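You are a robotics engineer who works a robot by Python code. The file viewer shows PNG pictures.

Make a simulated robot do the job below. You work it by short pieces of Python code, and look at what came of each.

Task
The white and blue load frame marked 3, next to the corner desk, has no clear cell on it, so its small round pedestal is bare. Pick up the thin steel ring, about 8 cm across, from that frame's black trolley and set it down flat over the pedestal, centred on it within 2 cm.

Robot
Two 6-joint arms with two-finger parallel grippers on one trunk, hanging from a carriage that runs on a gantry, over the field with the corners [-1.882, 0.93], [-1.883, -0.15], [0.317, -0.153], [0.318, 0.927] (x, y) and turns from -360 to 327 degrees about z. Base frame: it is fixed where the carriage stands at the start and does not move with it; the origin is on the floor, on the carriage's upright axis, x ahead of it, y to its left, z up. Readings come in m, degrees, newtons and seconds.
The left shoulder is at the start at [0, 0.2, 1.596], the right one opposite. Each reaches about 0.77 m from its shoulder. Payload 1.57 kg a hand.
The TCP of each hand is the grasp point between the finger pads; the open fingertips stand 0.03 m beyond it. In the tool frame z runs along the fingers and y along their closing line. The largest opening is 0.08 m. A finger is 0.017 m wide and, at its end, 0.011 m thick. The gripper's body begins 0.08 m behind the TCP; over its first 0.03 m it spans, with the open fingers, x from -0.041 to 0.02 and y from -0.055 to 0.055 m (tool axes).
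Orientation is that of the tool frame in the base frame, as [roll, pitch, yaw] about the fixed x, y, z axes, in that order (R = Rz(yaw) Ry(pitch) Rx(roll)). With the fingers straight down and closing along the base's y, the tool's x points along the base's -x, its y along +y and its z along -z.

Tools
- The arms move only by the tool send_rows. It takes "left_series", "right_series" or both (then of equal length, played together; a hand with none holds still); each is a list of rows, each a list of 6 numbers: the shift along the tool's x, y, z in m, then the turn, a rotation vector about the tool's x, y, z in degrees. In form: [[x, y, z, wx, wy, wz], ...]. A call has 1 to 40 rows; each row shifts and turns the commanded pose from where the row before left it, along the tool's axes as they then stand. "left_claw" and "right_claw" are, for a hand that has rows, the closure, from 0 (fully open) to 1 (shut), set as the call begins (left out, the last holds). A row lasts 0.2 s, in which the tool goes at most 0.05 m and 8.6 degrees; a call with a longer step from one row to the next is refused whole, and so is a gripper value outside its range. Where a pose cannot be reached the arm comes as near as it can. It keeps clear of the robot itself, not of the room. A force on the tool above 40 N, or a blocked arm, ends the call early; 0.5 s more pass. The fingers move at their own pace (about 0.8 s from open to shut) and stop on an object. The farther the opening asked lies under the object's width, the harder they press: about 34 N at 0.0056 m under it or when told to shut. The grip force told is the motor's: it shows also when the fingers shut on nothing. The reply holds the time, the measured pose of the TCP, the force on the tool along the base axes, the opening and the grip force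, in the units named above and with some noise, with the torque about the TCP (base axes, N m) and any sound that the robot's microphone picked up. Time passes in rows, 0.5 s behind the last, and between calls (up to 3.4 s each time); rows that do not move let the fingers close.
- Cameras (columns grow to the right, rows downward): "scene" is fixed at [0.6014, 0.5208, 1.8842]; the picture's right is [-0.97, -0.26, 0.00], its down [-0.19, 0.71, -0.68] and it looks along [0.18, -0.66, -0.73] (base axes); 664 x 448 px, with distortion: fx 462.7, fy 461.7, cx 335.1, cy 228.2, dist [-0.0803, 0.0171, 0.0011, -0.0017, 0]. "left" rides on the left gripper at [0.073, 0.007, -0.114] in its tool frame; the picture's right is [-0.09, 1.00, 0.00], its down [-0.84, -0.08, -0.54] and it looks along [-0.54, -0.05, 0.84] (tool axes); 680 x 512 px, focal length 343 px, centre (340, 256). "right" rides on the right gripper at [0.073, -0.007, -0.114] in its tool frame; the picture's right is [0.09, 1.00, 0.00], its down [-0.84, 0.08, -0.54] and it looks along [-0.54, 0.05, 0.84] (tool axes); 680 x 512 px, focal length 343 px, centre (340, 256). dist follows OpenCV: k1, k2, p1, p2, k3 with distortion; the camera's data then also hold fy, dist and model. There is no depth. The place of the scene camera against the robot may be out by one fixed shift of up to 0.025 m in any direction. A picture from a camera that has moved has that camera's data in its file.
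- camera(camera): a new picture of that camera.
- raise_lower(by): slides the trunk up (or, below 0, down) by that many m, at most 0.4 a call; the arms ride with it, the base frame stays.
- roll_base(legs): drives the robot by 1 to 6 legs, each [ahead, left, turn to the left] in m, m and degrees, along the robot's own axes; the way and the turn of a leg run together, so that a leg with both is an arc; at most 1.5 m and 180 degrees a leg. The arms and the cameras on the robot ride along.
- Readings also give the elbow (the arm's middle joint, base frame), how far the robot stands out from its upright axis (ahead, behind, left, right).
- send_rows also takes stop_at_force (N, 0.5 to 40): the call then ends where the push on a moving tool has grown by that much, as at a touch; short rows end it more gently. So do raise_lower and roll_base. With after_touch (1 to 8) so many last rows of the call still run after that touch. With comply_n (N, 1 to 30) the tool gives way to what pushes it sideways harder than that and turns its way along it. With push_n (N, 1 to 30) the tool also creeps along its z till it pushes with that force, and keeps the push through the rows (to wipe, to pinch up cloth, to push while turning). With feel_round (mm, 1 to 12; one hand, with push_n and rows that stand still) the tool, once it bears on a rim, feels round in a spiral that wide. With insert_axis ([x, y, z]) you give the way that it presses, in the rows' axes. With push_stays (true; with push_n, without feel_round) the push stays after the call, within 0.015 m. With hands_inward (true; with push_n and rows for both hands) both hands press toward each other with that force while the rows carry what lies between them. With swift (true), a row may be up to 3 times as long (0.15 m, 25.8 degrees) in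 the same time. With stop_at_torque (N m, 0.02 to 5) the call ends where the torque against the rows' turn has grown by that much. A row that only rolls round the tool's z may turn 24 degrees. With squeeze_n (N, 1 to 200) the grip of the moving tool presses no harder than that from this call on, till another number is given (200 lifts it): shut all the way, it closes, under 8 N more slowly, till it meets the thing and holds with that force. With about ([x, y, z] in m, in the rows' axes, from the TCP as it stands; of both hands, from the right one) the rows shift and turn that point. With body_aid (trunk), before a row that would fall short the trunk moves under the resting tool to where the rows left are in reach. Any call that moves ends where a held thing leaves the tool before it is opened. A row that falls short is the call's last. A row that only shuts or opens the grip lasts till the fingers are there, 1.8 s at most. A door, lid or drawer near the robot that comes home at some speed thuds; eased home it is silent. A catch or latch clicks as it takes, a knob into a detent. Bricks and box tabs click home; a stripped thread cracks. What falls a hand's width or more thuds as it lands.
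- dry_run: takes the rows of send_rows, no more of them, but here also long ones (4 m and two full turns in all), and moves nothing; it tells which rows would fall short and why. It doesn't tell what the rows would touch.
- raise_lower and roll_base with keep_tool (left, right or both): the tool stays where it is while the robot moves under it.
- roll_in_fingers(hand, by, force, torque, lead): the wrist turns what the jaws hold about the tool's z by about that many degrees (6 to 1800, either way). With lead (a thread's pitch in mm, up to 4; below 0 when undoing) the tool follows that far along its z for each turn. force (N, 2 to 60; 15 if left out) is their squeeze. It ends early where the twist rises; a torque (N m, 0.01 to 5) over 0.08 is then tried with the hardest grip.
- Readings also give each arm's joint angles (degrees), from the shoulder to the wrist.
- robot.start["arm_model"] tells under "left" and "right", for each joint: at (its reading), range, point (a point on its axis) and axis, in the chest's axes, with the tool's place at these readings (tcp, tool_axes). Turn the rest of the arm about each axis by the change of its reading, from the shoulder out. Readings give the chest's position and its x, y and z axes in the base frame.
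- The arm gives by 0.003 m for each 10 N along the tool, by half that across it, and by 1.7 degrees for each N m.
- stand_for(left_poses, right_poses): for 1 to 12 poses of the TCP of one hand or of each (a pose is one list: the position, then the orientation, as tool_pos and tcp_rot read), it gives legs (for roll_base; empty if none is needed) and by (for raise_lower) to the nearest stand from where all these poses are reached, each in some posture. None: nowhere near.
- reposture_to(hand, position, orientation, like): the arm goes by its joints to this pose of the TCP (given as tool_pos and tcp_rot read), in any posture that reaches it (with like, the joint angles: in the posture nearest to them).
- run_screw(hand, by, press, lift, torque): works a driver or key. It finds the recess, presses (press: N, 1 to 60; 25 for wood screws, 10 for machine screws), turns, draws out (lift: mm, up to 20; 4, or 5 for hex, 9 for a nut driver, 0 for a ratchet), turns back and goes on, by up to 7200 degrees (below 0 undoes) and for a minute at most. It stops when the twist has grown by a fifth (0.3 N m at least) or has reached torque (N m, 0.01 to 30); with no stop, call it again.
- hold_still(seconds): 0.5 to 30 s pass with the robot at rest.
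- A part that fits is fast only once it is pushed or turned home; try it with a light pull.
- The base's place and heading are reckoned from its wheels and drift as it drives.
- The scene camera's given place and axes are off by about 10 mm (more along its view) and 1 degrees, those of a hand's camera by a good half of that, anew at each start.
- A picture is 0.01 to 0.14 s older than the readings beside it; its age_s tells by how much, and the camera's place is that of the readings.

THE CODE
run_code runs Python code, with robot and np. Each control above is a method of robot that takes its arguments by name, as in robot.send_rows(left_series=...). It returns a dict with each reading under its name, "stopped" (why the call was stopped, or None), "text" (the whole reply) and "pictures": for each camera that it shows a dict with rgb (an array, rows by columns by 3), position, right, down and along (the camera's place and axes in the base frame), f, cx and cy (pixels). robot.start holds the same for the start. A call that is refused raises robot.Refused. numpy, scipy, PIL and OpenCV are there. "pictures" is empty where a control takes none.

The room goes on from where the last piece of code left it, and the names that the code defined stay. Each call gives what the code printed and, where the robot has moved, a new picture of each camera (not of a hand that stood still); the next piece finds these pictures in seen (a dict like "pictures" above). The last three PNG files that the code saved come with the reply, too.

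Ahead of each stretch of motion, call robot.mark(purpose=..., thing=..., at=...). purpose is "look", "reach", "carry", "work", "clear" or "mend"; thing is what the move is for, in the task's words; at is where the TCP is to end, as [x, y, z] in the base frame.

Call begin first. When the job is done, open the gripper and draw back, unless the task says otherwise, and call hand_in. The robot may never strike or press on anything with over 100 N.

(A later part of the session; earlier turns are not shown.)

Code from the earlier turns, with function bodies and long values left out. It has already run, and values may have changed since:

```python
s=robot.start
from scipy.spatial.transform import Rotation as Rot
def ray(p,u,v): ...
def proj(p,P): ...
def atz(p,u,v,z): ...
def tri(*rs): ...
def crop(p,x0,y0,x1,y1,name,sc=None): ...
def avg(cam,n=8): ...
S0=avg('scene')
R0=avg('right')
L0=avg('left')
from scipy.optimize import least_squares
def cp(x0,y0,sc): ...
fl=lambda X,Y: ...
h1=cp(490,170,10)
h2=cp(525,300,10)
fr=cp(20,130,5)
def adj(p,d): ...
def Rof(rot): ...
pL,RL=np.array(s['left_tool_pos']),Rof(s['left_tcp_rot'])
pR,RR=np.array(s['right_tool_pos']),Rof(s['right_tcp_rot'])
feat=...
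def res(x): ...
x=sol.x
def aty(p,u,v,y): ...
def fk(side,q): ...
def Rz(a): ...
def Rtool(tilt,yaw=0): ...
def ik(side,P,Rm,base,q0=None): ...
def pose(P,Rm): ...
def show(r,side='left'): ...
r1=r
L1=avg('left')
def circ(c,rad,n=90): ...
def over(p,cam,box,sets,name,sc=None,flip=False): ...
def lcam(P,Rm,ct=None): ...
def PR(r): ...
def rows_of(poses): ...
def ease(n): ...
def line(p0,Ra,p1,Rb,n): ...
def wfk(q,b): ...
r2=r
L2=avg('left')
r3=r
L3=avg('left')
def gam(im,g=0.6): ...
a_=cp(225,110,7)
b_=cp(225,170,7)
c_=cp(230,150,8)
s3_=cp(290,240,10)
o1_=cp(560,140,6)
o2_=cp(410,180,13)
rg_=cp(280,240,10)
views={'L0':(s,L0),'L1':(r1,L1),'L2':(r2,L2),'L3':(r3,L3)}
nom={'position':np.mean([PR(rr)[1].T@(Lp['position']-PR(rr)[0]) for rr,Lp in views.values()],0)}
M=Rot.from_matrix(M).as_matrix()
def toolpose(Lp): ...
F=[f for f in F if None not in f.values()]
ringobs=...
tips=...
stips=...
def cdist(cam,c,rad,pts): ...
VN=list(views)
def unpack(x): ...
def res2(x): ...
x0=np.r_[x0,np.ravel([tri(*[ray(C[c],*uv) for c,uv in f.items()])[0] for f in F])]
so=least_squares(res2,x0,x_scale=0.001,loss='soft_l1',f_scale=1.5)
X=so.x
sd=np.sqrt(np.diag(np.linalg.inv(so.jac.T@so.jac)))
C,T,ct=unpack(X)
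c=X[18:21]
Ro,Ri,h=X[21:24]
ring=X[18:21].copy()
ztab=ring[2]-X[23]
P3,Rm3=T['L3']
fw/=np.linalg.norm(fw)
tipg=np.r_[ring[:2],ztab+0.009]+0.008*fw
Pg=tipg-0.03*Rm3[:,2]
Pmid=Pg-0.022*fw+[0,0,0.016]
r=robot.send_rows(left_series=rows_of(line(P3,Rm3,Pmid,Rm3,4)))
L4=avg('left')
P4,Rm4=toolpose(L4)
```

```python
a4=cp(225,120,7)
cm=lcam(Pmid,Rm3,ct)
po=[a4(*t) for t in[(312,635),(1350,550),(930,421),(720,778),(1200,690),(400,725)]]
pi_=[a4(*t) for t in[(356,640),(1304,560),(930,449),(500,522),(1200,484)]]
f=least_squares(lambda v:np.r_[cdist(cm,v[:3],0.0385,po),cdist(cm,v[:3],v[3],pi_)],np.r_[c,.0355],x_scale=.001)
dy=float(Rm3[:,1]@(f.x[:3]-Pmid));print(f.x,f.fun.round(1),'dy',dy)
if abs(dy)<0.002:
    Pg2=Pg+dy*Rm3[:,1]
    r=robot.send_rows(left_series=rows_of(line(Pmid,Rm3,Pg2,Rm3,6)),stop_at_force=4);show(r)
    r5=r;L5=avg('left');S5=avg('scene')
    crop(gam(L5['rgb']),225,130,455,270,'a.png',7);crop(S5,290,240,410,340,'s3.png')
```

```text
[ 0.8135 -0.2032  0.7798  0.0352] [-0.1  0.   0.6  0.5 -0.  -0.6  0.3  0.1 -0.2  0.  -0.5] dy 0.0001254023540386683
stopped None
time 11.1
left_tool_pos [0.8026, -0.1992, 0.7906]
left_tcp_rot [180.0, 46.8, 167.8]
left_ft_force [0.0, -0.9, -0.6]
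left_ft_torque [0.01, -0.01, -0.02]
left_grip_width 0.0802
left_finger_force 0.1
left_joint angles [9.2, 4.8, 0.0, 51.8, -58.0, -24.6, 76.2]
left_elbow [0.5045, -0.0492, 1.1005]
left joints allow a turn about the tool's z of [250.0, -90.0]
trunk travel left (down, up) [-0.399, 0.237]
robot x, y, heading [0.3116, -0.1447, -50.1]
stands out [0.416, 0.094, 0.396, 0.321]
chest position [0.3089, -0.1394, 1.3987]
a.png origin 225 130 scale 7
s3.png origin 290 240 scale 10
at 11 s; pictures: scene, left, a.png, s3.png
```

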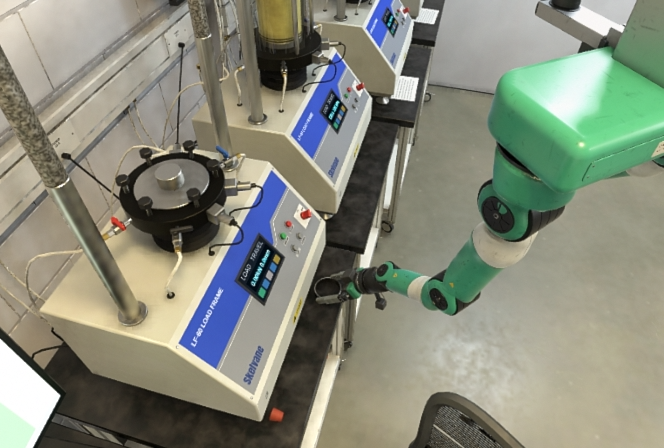

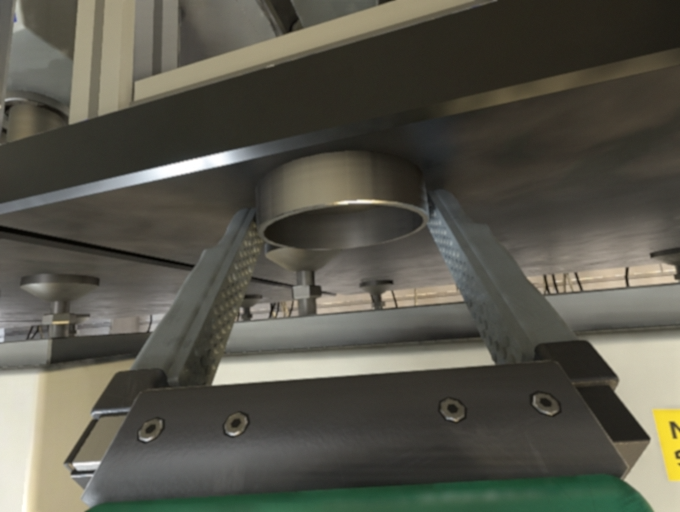

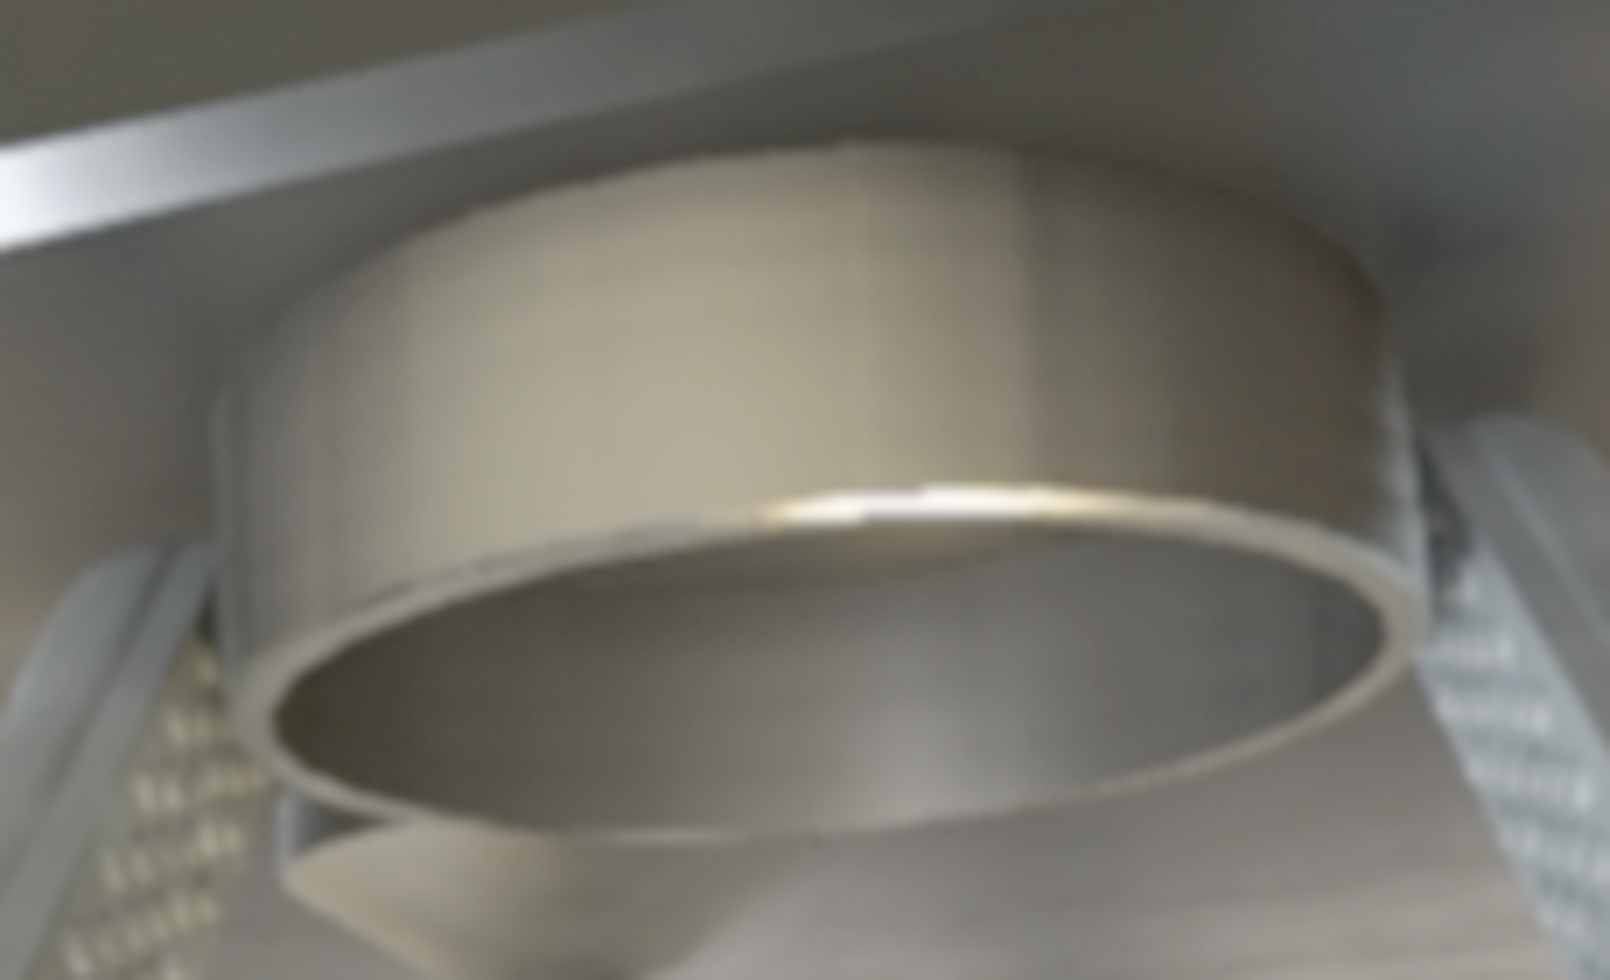

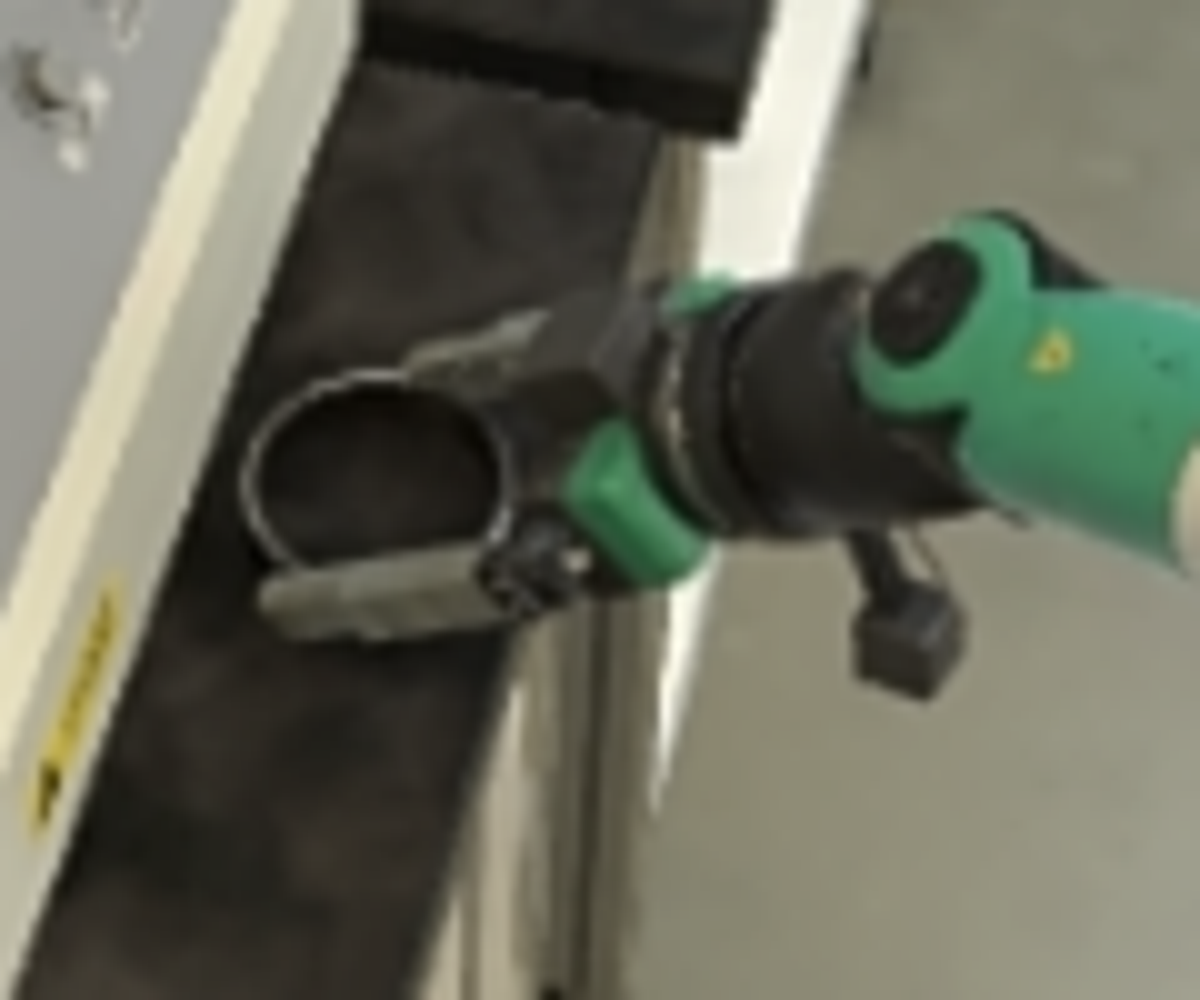

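```python
print(X[26+24:].reshape(-1,3)[-6:])
robot.mark(purpose='reach',thing='thin steel ring',at=[float(v) for v in Pg2])
r=robot.send_rows(left_series=[[0]*6],left_claw=1,squeeze_n=25);show(r)
r6=r;L6=avg('left');crop(gam(L6['rgb']),225,130,455,270,'a.png',7)
SC=C['S']
pf=X[50:].reshape(-1,3)
# frame top and pedestal again with the refined scene camera
zb=pf[9][2];e1=pf[9];e2=atz(SC,*fr(793,1066),zb);print('blue edge',e1,e2)
yc=(e1[1]+e2[1])/2
pt=aty(SC,*fr(741,207),yc);pb=aty(SC,*fr(757,262),yc);print(pt,pb)
```

```text
[[ 0.8627 -0.309   0.9455]
 [ 0.8623 -0.4489  0.9464]
 [ 0.8522 -0.0834  0.8682]
 [ 0.8546 -0.492   0.881 ]
 [ 0.8542 -0.5037  0.8672]
 [ 0.8675 -0.4565  0.8153]]
stopped None
time 12.2
left_tool_pos [0.8026, -0.1992, 0.7905]
left_tcp_rot [179.9, 46.8, 167.8]
left_ft_force [-0.6, 0.4, 1.1]
left_mean force [-0.26, -0.06, 0.09]
left_ft_torque [0.0, 0.0, 0.01]
left_grip_width 0.0752
left_finger_force 20.5
left_joint angles [9.2, 4.9, 0.0, 51.8, -58.0, -24.6, 76.1]
left_elbow [0.5045, -0.0492, 1.1005]
left joints allow a turn about the tool's z of [250.0, -90.0]
trunk travel left (down, up) [-0.399, 0.237]
robot x, y, heading [0.3116, -0.1447, -50.1]
stands out [0.415, 0.094, 0.394, 0.321]
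chest position [0.3088, -0.1394, 1.3987]
a.png origin 225 130 scale 7
blue edge [ 0.9875 -0.3017  1.102 ] [0.987  0.2048 1.102 ]
[ 1.0911 -0.0484  1.2859] [ 1.0923 -0.0484  1.2568]
at 12 s; pictures: scene, left, a.png
```

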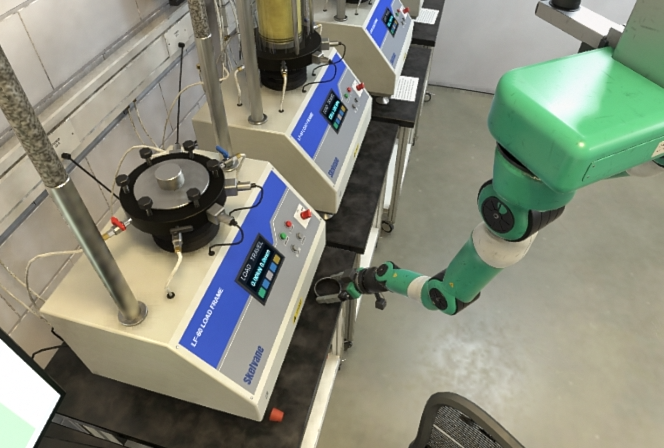

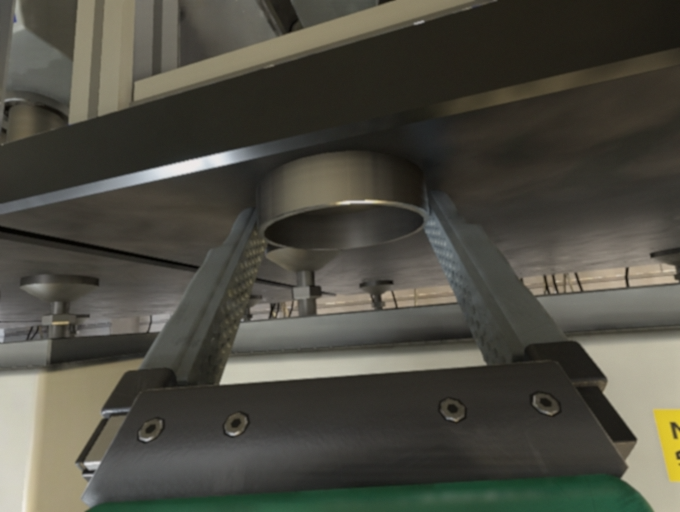

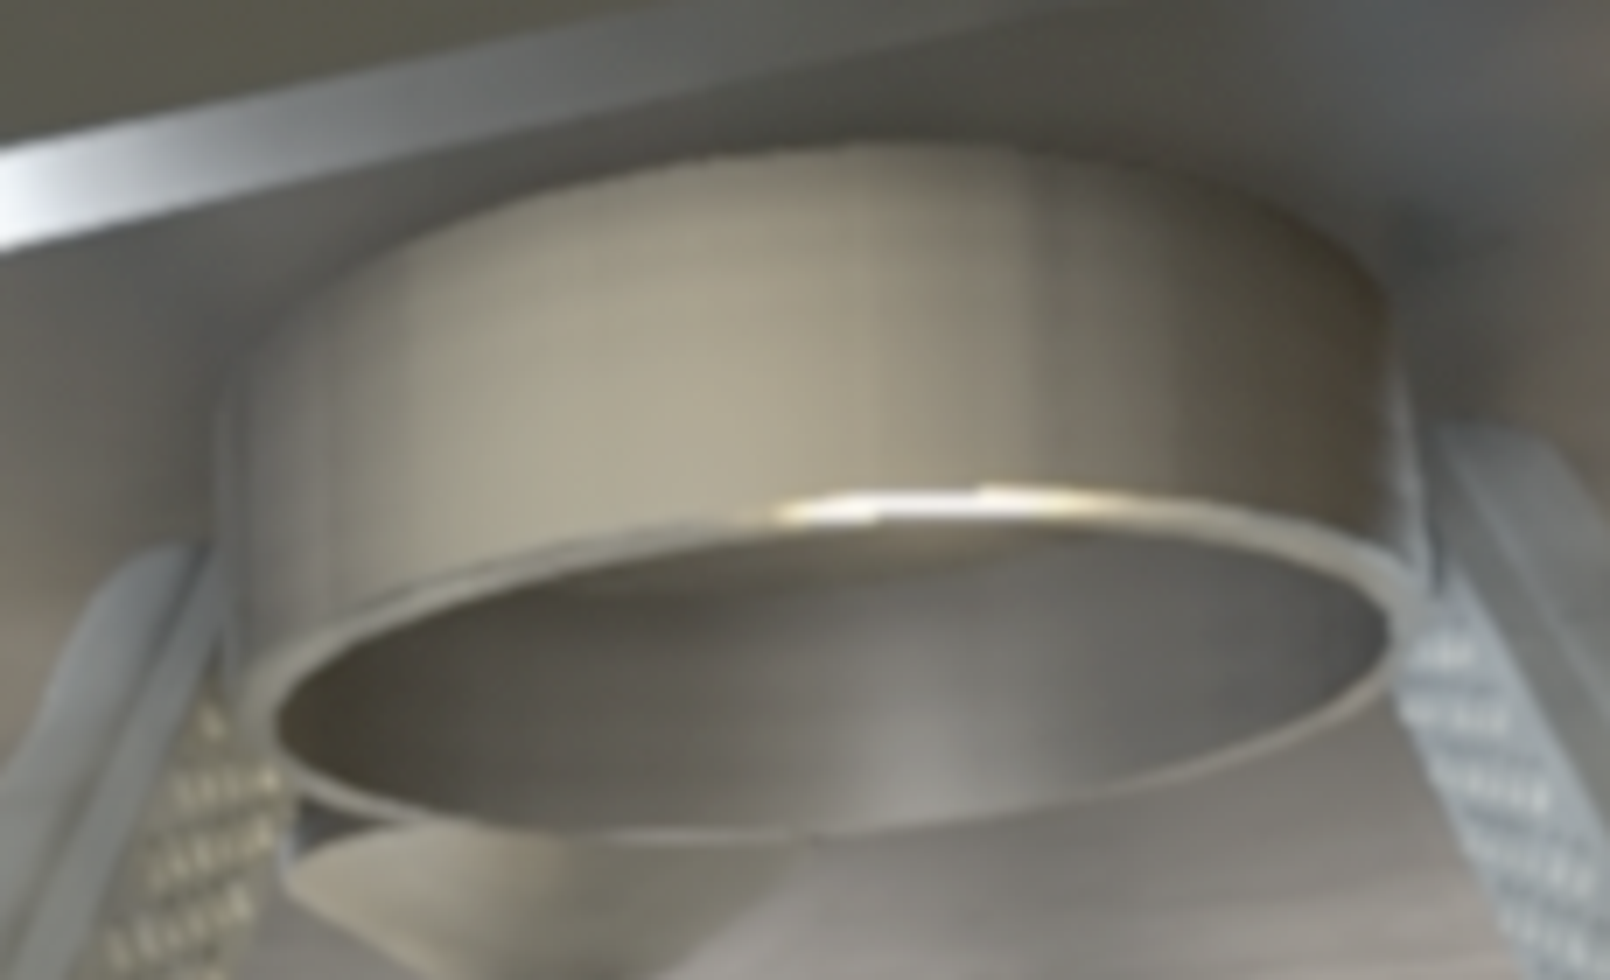

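```python
base=[0.3088,-0.1394,-50.1]
ringT=Rm3.T@(f.x[:3]-Pg2);print('ring top centre in tool',ringT)
ped=np.array([1.0915,-0.0484,1.286]);zpl=1.257
def Pfor(cxy,zbot,Rm): return np.r_[cxy[:2],zbot+0.019]-Rm@ringT
for bx in(0.3088,0.29,0.28):
  for yaw in(-30,-20,-10,0,10,20):
    Rm=Rtool(46.8,yaw);o=[]
    for zb in(zpl,ped[2],ped[2]+0.015):
        q,e=ik('left',Pfor(ped,zb,Rm),Rm,[bx,base[1],base[2],1.634],[40,50,0,40,0,-40,0]);o.append((q[[1,3,4,5]].round(0).tolist(),round(float(e),4)))
    print(bx,yaw,o)
```

```text
ring top centre in tool [-0.0009 -0.      0.0162]
0.3088 -30 [([48.0, 44.0, 32.0, -55.0], 0.0095), ([51.0, 43.0, 32.0, -55.0], 0.0245), ([64.0, 21.0, 36.0, -55.0], 0.0312)]
0.3088 -20 [([42.0, 57.0, 20.0, -55.0], 0.006), ([42.0, 60.0, 20.0, -55.0], 0.0207), ([42.0, 61.0, 20.0, -55.0], 0.0281)]
0.3088 -10 [([40.0, 62.0, 8.0, -55.0], 0.0031), ([40.0, 65.0, 8.0, -55.0], 0.0176), ([40.0, 66.0, 8.0, -55.0], 0.0249)]
0.3088 0 [([39.0, 63.0, -4.0, -55.0], 0.0026), ([40.0, 66.0, -4.0, -55.0], 0.0172), ([40.0, 67.0, -4.0, -55.0], 0.0244)]
0.3088 10 [([41.0, 59.0, -16.0, -55.0], 0.0048), ([41.0, 62.0, -16.0, -55.0], 0.0195), ([41.0, 64.0, -16.0, -55.0], 0.0268)]
0.3088 20 [([45.0, 50.0, -28.0, -55.0], 0.0086), ([46.0, 52.0, -28.0, -55.0], 0.0236), ([47.0, 53.0, -28.0, -55.0], 0.0311)]
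0.29 -30 [([54.0, 34.0, 33.0, -52.0], 0.0), ([56.0, 35.0, 32.0, -55.0], 0.0086), ([60.0, 30.0, 33.0, -55.0], 0.0149)]
0.29 -20 [([48.0, 47.0, 21.0, -52.0], 0.0), ([48.0, 51.0, 20.0, -55.0], 0.0087), ([49.0, 51.0, 20.0, -55.0], 0.0161)]
0.29 -10 [([45.0, 53.0, 9.0, -51.0], 0.0), ([45.0, 57.0, 8.0, -55.0], 0.0069), ([46.0, 58.0, 8.0, -55.0], 0.0143)]
0.29 0 [([44.0, 53.0, -4.0, -51.0], 0.0), ([45.0, 58.0, -4.0, -55.0], 0.0066), ([45.0, 59.0, -4.0, -55.0], 0.014)]
0.29 10 [([46.0, 50.0, -17.0, -52.0], 0.0), ([47.0, 54.0, -16.0, -55.0], 0.008), ([48.0, 54.0, -16.0, -55.0], 0.0155)]
0.29 20 [([51.0, 40.0, -29.0, -52.0], 0.0), ([53.0, 42.0, -28.0, -55.0], 0.0094), ([55.0, 40.0, -28.0, -55.0], 0.0166)]
0.28 -30 [([63.0, 14.0, 38.0, -43.0], 0.0014), ([57.0, 34.0, 31.0, -55.0], 0.0), ([60.0, 31.0, 32.0, -55.0], 0.0061)]
0.28 -20 [([51.0, 39.0, 22.0, -48.0], 0.0), ([51.0, 47.0, 20.0, -55.0], 0.0012), ([52.0, 46.0, 20.0, -55.0], 0.0086)]
0.28 -10 [([48.0, 46.0, 9.0, -48.0], 0.0), ([48.0, 53.0, 8.0, -55.0], 0.0003), ([49.0, 53.0, 8.0, -55.0], 0.0077)]
0.28 0 [([48.0, 47.0, -4.0, -48.0], 0.0), ([48.0, 54.0, -4.0, -55.0], 0.0001), ([48.0, 54.0, -4.0, -55.0], 0.0075)]
0.28 10 [([50.0, 43.0, -17.0, -48.0], 0.0), ([50.0, 50.0, -16.0, -55.0], 0.0009), ([51.0, 50.0, -16.0, -55.0], 0.0083)]
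0.28 20 [([56.0, 29.0, -31.0, -47.0], 0.0), ([54.0, 40.0, -27.0, -55.0], 0.001), ([57.0, 37.0, -28.0, -55.0], 0.0079)]
at 12 s; pictures: none, as the robot has not moved
```

```python
robot.mark(purpose='carry',thing='thin steel ring',at=[0.764,-0.2,1.045])
r=robot.send_rows(left_series=rows_of(line(Pg2,Rm3,Pg2+[0,0,0.02],Rm3,3)));print(r['stopped'],r['left_tool_pos'],r['left_grip_width'],r['left_finger_force'],r['left_ft_force'])
if r['stopped'] is None and r['left_grip_width']>0.073:
    r=robot.roll_base(legs=[[-0.0244,-0.0291,0]]);print(r['stopped'],r['left_tool_pos'],r['left_grip_width'])
    if r['stopped'] is None and r['left_tool_pos'][0]<0.785:
        r=robot.raise_lower(by=0.235)
show(r)
r7=r;L7=avg('left');S7=avg('scene');crop(gam(L7['rgb']),225,130,455,270,'a.png',7)
```

```text
None [0.8017, -0.1997, 0.81] 0.0752 19.9 [-0.8, -0.6, -0.6]
None [0.7632, -0.1987, 0.8093] 0.0752
stopped None
time 17.5
left_tool_pos [0.7641, -0.1994, 1.0447]
left_tcp_rot [179.9, 46.8, 167.8]
left_ft_force [0.0, -0.4, -1.8]
left_ft_torque [-0.04, 0.06, -0.01]
left_grip_width 0.0752
left_finger_force 20.1
left_joint angles [9.2, 1.3, 0.0, 62.4, -46.7, -29.0, 63.5]
left_elbow [0.4563, -0.0369, 1.3338]
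trunk travel left (down, up) [-0.634, 0.002]
robot x, y, heading [0.271, -0.14, -50.1]
stands out [0.414, 0.094, 0.394, 0.321]
chest position [0.2708, -0.1385, 1.6345]
a.png origin 225 130 scale 7
at 18 s; pictures: scene, right, left, a.png
```

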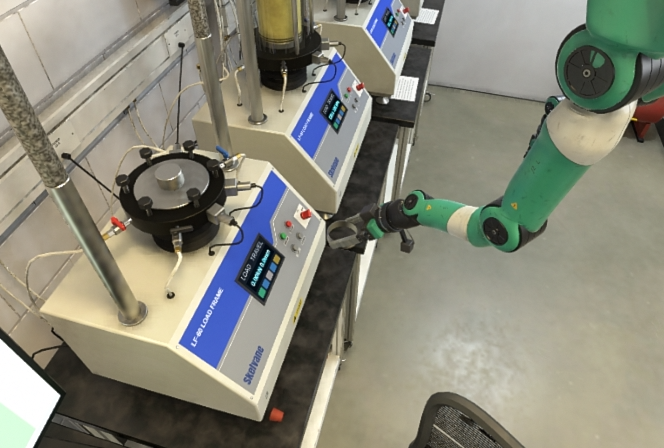

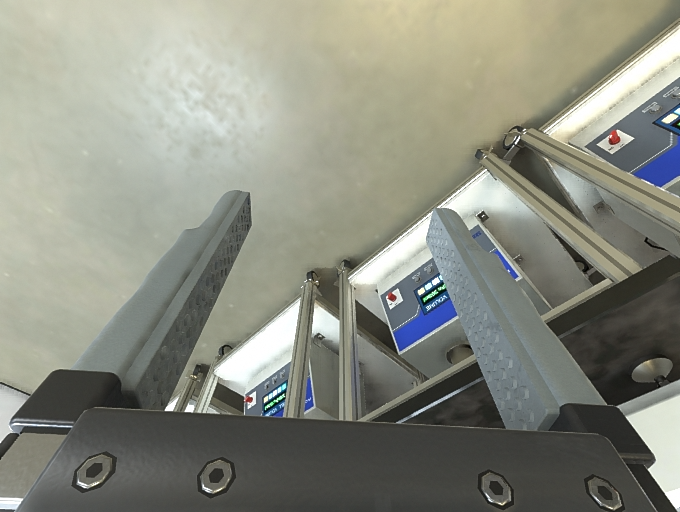

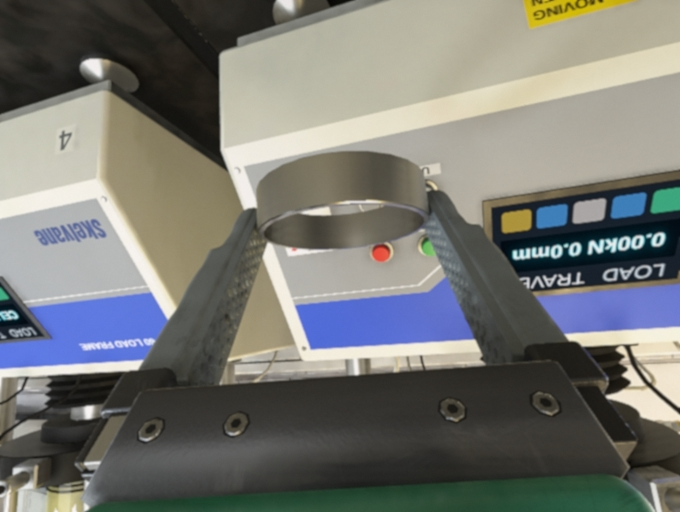

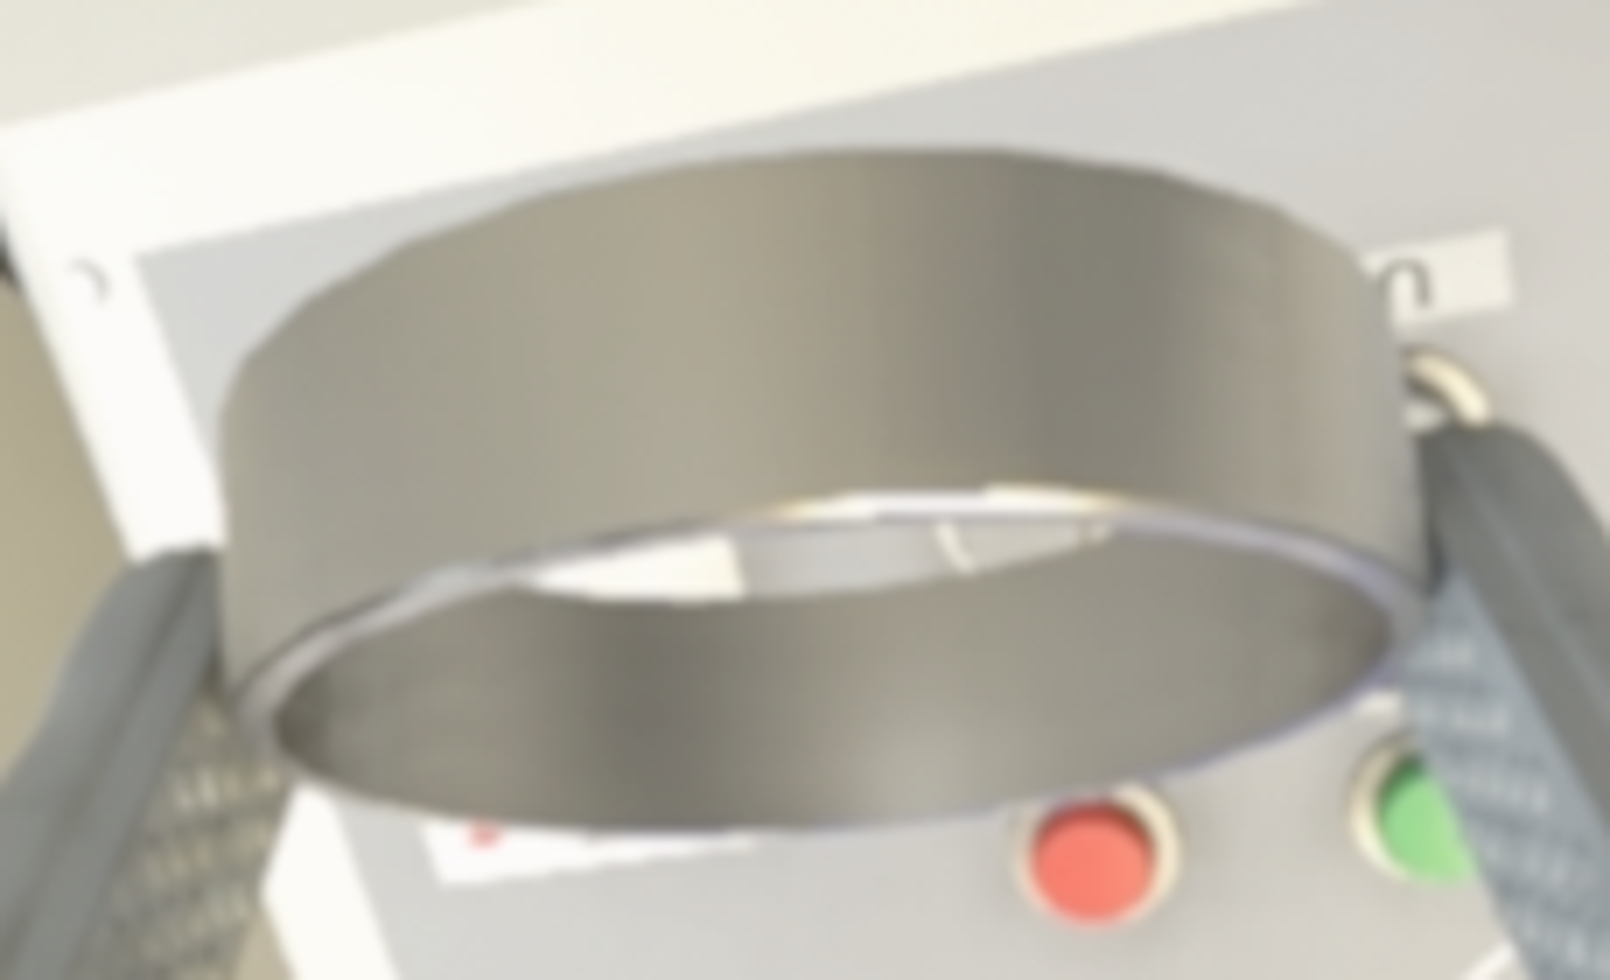

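```python
b=[0.2708,-0.1385,-50.1,1.6345];P7,Rm7=PR(r7)
qa,_=ik('left',P7,Rm7,b,r7['left_joint angles'])
Rh=Rtool(50,0);Ph=Pfor(ped,ped[2]+0.026,Rh)
qb,e=ik('left',Ph,Rh,b,[40,50,0,40,0,-40,0]);print(qa,qb,e,Ph)
Kn=np.array([atz(SC,*fr(*uv),1.288) for uv in[(627,107),(843,70),(965,168),(866,313),(628,355),(511,243)]]);print(Kn,Kn.mean(0))
print('transducers',[atz(SC,*fr(*uv),1.225) for uv in[(1165,277),(1070,462)]],'blue valve',atz(SC,*fr(1010,110),1.25))
# obstacle cloud
ob=[[x_,y_,np.interp(x_,[.852,1.0,1.3],[.94,1.12,1.12])] for x_ in np.arange(.852,1.25,.01) for y_ in np.arange(-.32,.23,.02)]
ob+=[[.885,-.267,1.01]]
for rad in np.arange(0,.111,.01): ob+=circ([ped[0],ped[1],1.29],rad,60).tolist()
for rad in np.arange(.11,.201,.01): ob+=circ([ped[0],ped[1],1.245],rad,80).tolist()
for z_ in np.arange(1.15,1.245,.01): ob+=circ([ped[0],ped[1],z_],.2,80).tolist()
from scipy.spatial import cKDTree
tree=cKDTree(np.array(ob))
ringpts=(np.r_[circ([0,0,0],.039,24),circ([0,0,-.019],.039,24)])@Rm3+ringT
qc=qa+(qb-qa)*0.5;qc[1]=18;qc[3]=112;qc[4]=-14;qc[5]=-50;qc[6]=22
path=[]
for t in ease(18):
    q=(1-t)**2*qa+2*t*(1-t)*qc+t*t*qb;p,Rm,pts=wfk(q,b);path.append((p,Rm))
    print(p,'tilt',round(np.degrees(np.arccos(-Rm[2,2]))),'q5',round(q[5],1),'ring',round(tree.query(p+ringpts@Rm.T)[0].min(),3),'cam',round(tree.query(p+Rm@[.08,.007,-.125])[0]-.025,3))
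rows=rows_of(path);print(np.linalg.norm(np.array(rows)[:,:3],axis=1).max(),np.linalg.norm(np.array(rows)[:,3:],axis=1).max())
print(robot.dry_run(left_series=rows)['text'])
```

```text
[  9.4011   1.4314   0.      62.3732 -46.4819 -28.7981  63.0921] [ 45.611   48.158    0.      56.6975  -4.1997 -54.9967   5.2908] 8.09525352849257e-05 [ 1.0785 -0.0484  1.3407]
[[ 1.1665 -0.0914  1.288 ]
 [ 1.0909 -0.1357  1.288 ]
 [ 1.0141 -0.0899  1.288 ]
 [ 1.0141 -0.0036  1.288 ]
 [ 1.0892  0.0389  1.288 ]
 [ 1.1665 -0.0049  1.288 ]] [ 1.0902 -0.0478  1.288 ]
transducers [array([ 0.9472, -0.1129,  1.225 ]), array([ 0.9436, -0.005 ,  1.225 ])] blue valve [ 1.0386 -0.1713  1.25  ]
[ 0.7641 -0.1994  1.0447] tilt 47 q5 -28.8 ring 0.076 cam 0.239
[ 0.7801 -0.2043  1.0617] tilt 48 q5 -29.9 ring 0.075 cam 0.234
[ 0.8015 -0.2095  1.0856] tilt 51 q5 -31.3 ring 0.07 cam 0.228
[ 0.8262 -0.2135  1.115 ] tilt 53 q5 -33.1 ring 0.075 cam 0.208
[ 0.8523 -0.2151  1.148 ] tilt 56 q5 -35.2 ring 0.044 cam 0.185
[ 0.8785 -0.2137  1.1827] tilt 58 q5 -37.3 ring 0.021 cam 0.162
[ 0.9037 -0.2091  1.2171] tilt 60 q5 -39.6 ring 0.002 cam 0.138
[ 0.9277 -0.2016  1.2494] tilt 62 q5 -41.8 ring 0.004 cam 0.114
[ 0.9503 -0.1916  1.2783] tilt 63 q5 -43.9 ring 0.004 cam 0.091
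[ 0.9716 -0.1794  1.3027] tilt 64 q5 -45.9 ring 0.021 cam 0.075
[ 0.9916 -0.1655  1.3221] tilt 64 q5 -47.8 ring 0.005 cam 0.065
[ 1.0104 -0.1502  1.3363] tilt 63 q5 -49.4 ring 0.012 cam 0.064
[ 1.0276 -0.1338  1.3456] tilt 62 q5 -50.8 ring 0.02 cam 0.067
[ 1.0428 -0.1168  1.3505] tilt 60 q5 -52.0 ring 0.026 cam 0.073
[ 1.0554 -0.0999  1.3517] tilt 58 q5 -53.0 ring 0.028 cam 0.074
[ 1.0651 -0.0837  1.3503] tilt 56 q5 -53.7 ring 0.027 cam 0.068
[ 1.072  -0.0691  1.3473] tilt 54 q5 -54.3 ring 0.025 cam 0.064
[ 1.0763 -0.0571  1.3437] tilt 52 q5 -54.7 ring 0.022 cam 0.062
[ 1.0786 -0.0484  1.3406] tilt 50 q5 -55.0 ring 0.02 cam 0.061
0.043485702883231586 3.093475071036496
every row is in reach
at 18 s; pictures: scene
```

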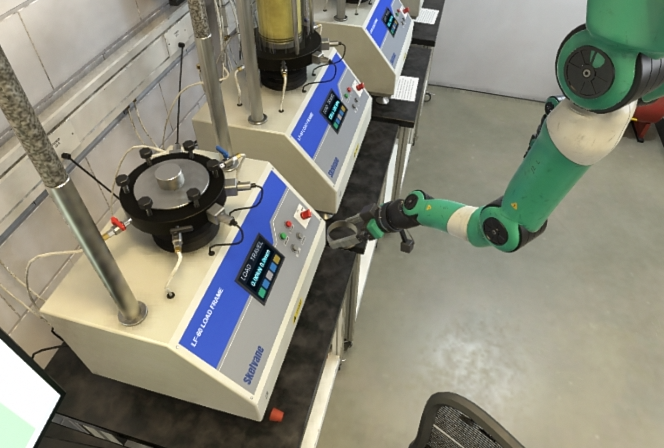

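```python
Rh=Rtool(52,0);Ph=Pfor(ped,ped[2]+0.028,Rh)
B=np.array([P7,[0.80,-0.17,1.30],[0.87,-0.07,1.41],Ph])
tt=np.linspace(0,1,400)[:,None];cur=(1-tt)**3*B[0]+3*tt*(1-tt)**2*B[1]+3*tt**2*(1-tt)*B[2]+tt**3*B[3]
sarc=np.r_[0,np.cumsum(np.linalg.norm(np.diff(cur,axis=0),axis=1))];E=ease(18)
pp=np.array([[np.interp(e*sarc[-1],sarc,cur[:,i]) for i in range(3)] for e in E]);yaws=-12.2*(1-E)
tl=[];q=qa
for p,yw in zip(pp,yaws):
    for t in np.arange(46.8,110,1.):
        q_,e=ik('left',p,Rtool(t,yw),b,q)
        if e<1e-4 and q_[5]>-52.5: break
    q=q_;tl.append(t)
tl=np.array(tl);print(tl)
ts=tl.copy()
for i in range(4): ts[1:-1]=np.maximum(tl[1:-1],(ts[:-2]+2*ts[1:-1]+ts[2:])/4)
ts[-1]=52
path=[(P7,Rm7)]+[(p,Rtool(t,yw)) for p,t,yw in list(zip(pp,ts,yaws))[1:]];q=qa
for (p,Rm),t in zip(path,ts):
    q,e=ik('left',p,Rm,b,q)
    print(p,round(t),q.round(0),round(e,4),'ring',round(tree.query(p+ringpts@Rm.T)[0].min(),3),'cam',round(tree.query(p+Rm@[.08,.007,-.125])[0]-.025,3))
rows=rows_of(path);print(np.linalg.norm(np.array(rows)[:,:3],axis=1).max(),np.linalg.norm(np.array(rows)[:,3:],axis=1).max())
print(robot.dry_run(left_series=rows)['text'])
```

```text
[46.8 46.8 46.8 46.8 46.8 47.8 52.8 56.8 61.8 64.8 67.8 69.8 69.8 68.8
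 66.8 63.8 60.8 56.8 53.8]
[ 0.7641 -0.1994  1.0447] 47 [  9.   1.   0.  62. -46. -29.  63.] 0.0 ring 0.076 cam 0.239
[ 0.7661 -0.1977  1.0584] 47 [ 10.  -0.   0.  68. -41. -32.  57.] 0.0 ring 0.083 cam 0.245
[ 0.7691 -0.1951  1.0777] 47 [ 11.  -2.   0.  75. -36. -36.  51.] 0.0 ring 0.093 cam 0.254
[ 0.7732 -0.1913  1.102 ] 47 [ 11.  -4.   0.  83. -32. -41.  45.] 0.0 ring 0.106 cam 0.249
[ 0.7787 -0.186   1.1304] 48 [ 13.  -5.   0.  91. -29. -45.  40.] 0.0 ring 0.097 cam 0.243
[ 0.7858 -0.1791  1.1619] 50 [ 14.  -6.   0.  99. -27. -49.  36.] 0.0 ring 0.083 cam 0.236
[ 0.795  -0.1703  1.1955] 53 [ 16.  -7.   0. 105. -27. -51.  34.] 0.0 ring 0.069 cam 0.227
[ 0.8068 -0.1594  1.2302] 57 [ 18.  -7.   0. 111. -26. -52.  31.] 0.0 ring 0.052 cam 0.214
[ 0.822  -0.1463  1.2644] 62 [ 21.  -7.   0. 115. -25. -51.  27.] 0.0 ring 0.032 cam 0.197
[ 0.8415 -0.1313  1.2964] 65 [ 25.  -5.   0. 118. -22. -52.  22.] 0.0 ring 0.037 cam 0.178
[ 0.866  -0.115   1.3239] 68 [ 30.  -1.   0. 119. -18. -52.  17.] 0.0 ring 0.053 cam 0.156
[ 0.8955 -0.0985  1.3445] 70 [ 35.   3.   0. 117. -13. -51.  12.] 0.0 ring 0.057 cam 0.132
[ 0.9284 -0.0837  1.3569] 70 [ 38.   9.   0. 112. -10. -52.   9.] 0.0 ring 0.052 cam 0.109
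[ 0.9619 -0.0718  1.3616] 69 [ 41.  16.   0. 105.  -7. -52.   7.] 0.0 ring 0.044 cam 0.09
[ 0.9937 -0.0629  1.3608] 67 [ 43.  22.   0.  97.  -6. -52.   6.] 0.0 ring 0.034 cam 0.077
[ 1.0221 -0.0566  1.3568] 64 [ 44.  28.   0.  88.  -5. -52.   5.] 0.0 ring 0.031 cam 0.072
[ 1.0461 -0.0525  1.3515] 61 [ 45.  34.   0.  78.  -5. -52.   5.] 0.0 ring 0.027 cam 0.073
[ 1.065  -0.0499  1.3463] 57 [ 45.  40.   0.  69.  -5. -52.   5.] 0.0 ring 0.023 cam 0.061
[ 1.0782 -0.0484  1.3422] 52 [ 46.  47.   0.  59.  -4. -54.   5.] 0.0 ring 0.021 cam 0.059
0.04036095891079952 5.27773434356008
every row is in reach
at 18 s; pictures: scene
```

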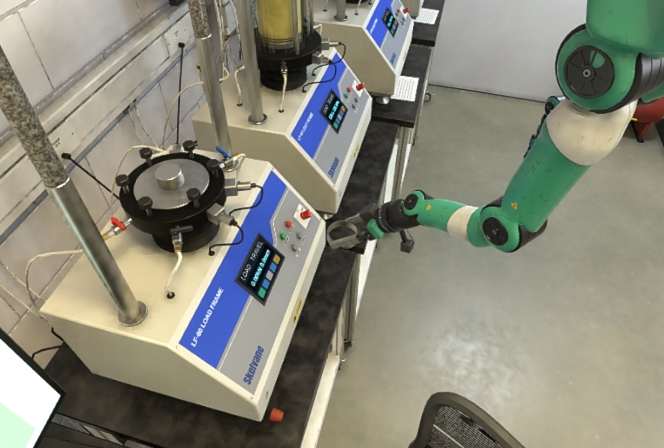

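```python
Rh=Rtool(54,0);path[-1]=(Ph,Rh)
robot.mark(purpose='carry',thing='thin steel ring',at=[float(v) for v in Ph])
r=robot.send_rows(left_series=rows_of(path));show(r)
r8=r;L8=avg('left');S8=avg('scene')
P8,Rm8=PR(r8)
over(L8,lcam(P8,Rm8,ct),(120,20,560,300),[circ(ped,.026),circ([ped[0],ped[1],zpl],.026),circ([ped[0],ped[1],zpl],.074)],'o1.png',4)
crop(S8,110,110,270,240,'s8.png',9)
```

```text
stopped None
time 21.7
left_tool_pos [1.0766, -0.0475, 1.3421]
left_tcp_rot [179.9, 54.2, -179.9]
left_ft_force [-0.1, -0.1, -1.0]
left_ft_torque [0.01, 0.01, -0.01]
left_grip_width 0.0752
left_finger_force 20.3
left_joint angles [45.6, 44.5, 0.0, 61.3, -4.9, -51.9, 5.7]
left_elbow [0.6544, -0.031, 1.4401]
left joints allow a turn about the tool's z of [170.0, -160.0]
trunk travel left (down, up) [-0.634, 0.002]
robot x, y, heading [0.2709, -0.14, -50.1]
stands out [0.502, 0.094, 0.73, 0.321]
chest position [0.2708, -0.1385, 1.6346]
s8.png origin 110 110 scale 9
at 22 s; pictures: scene, left, o1.png, s8.png
```

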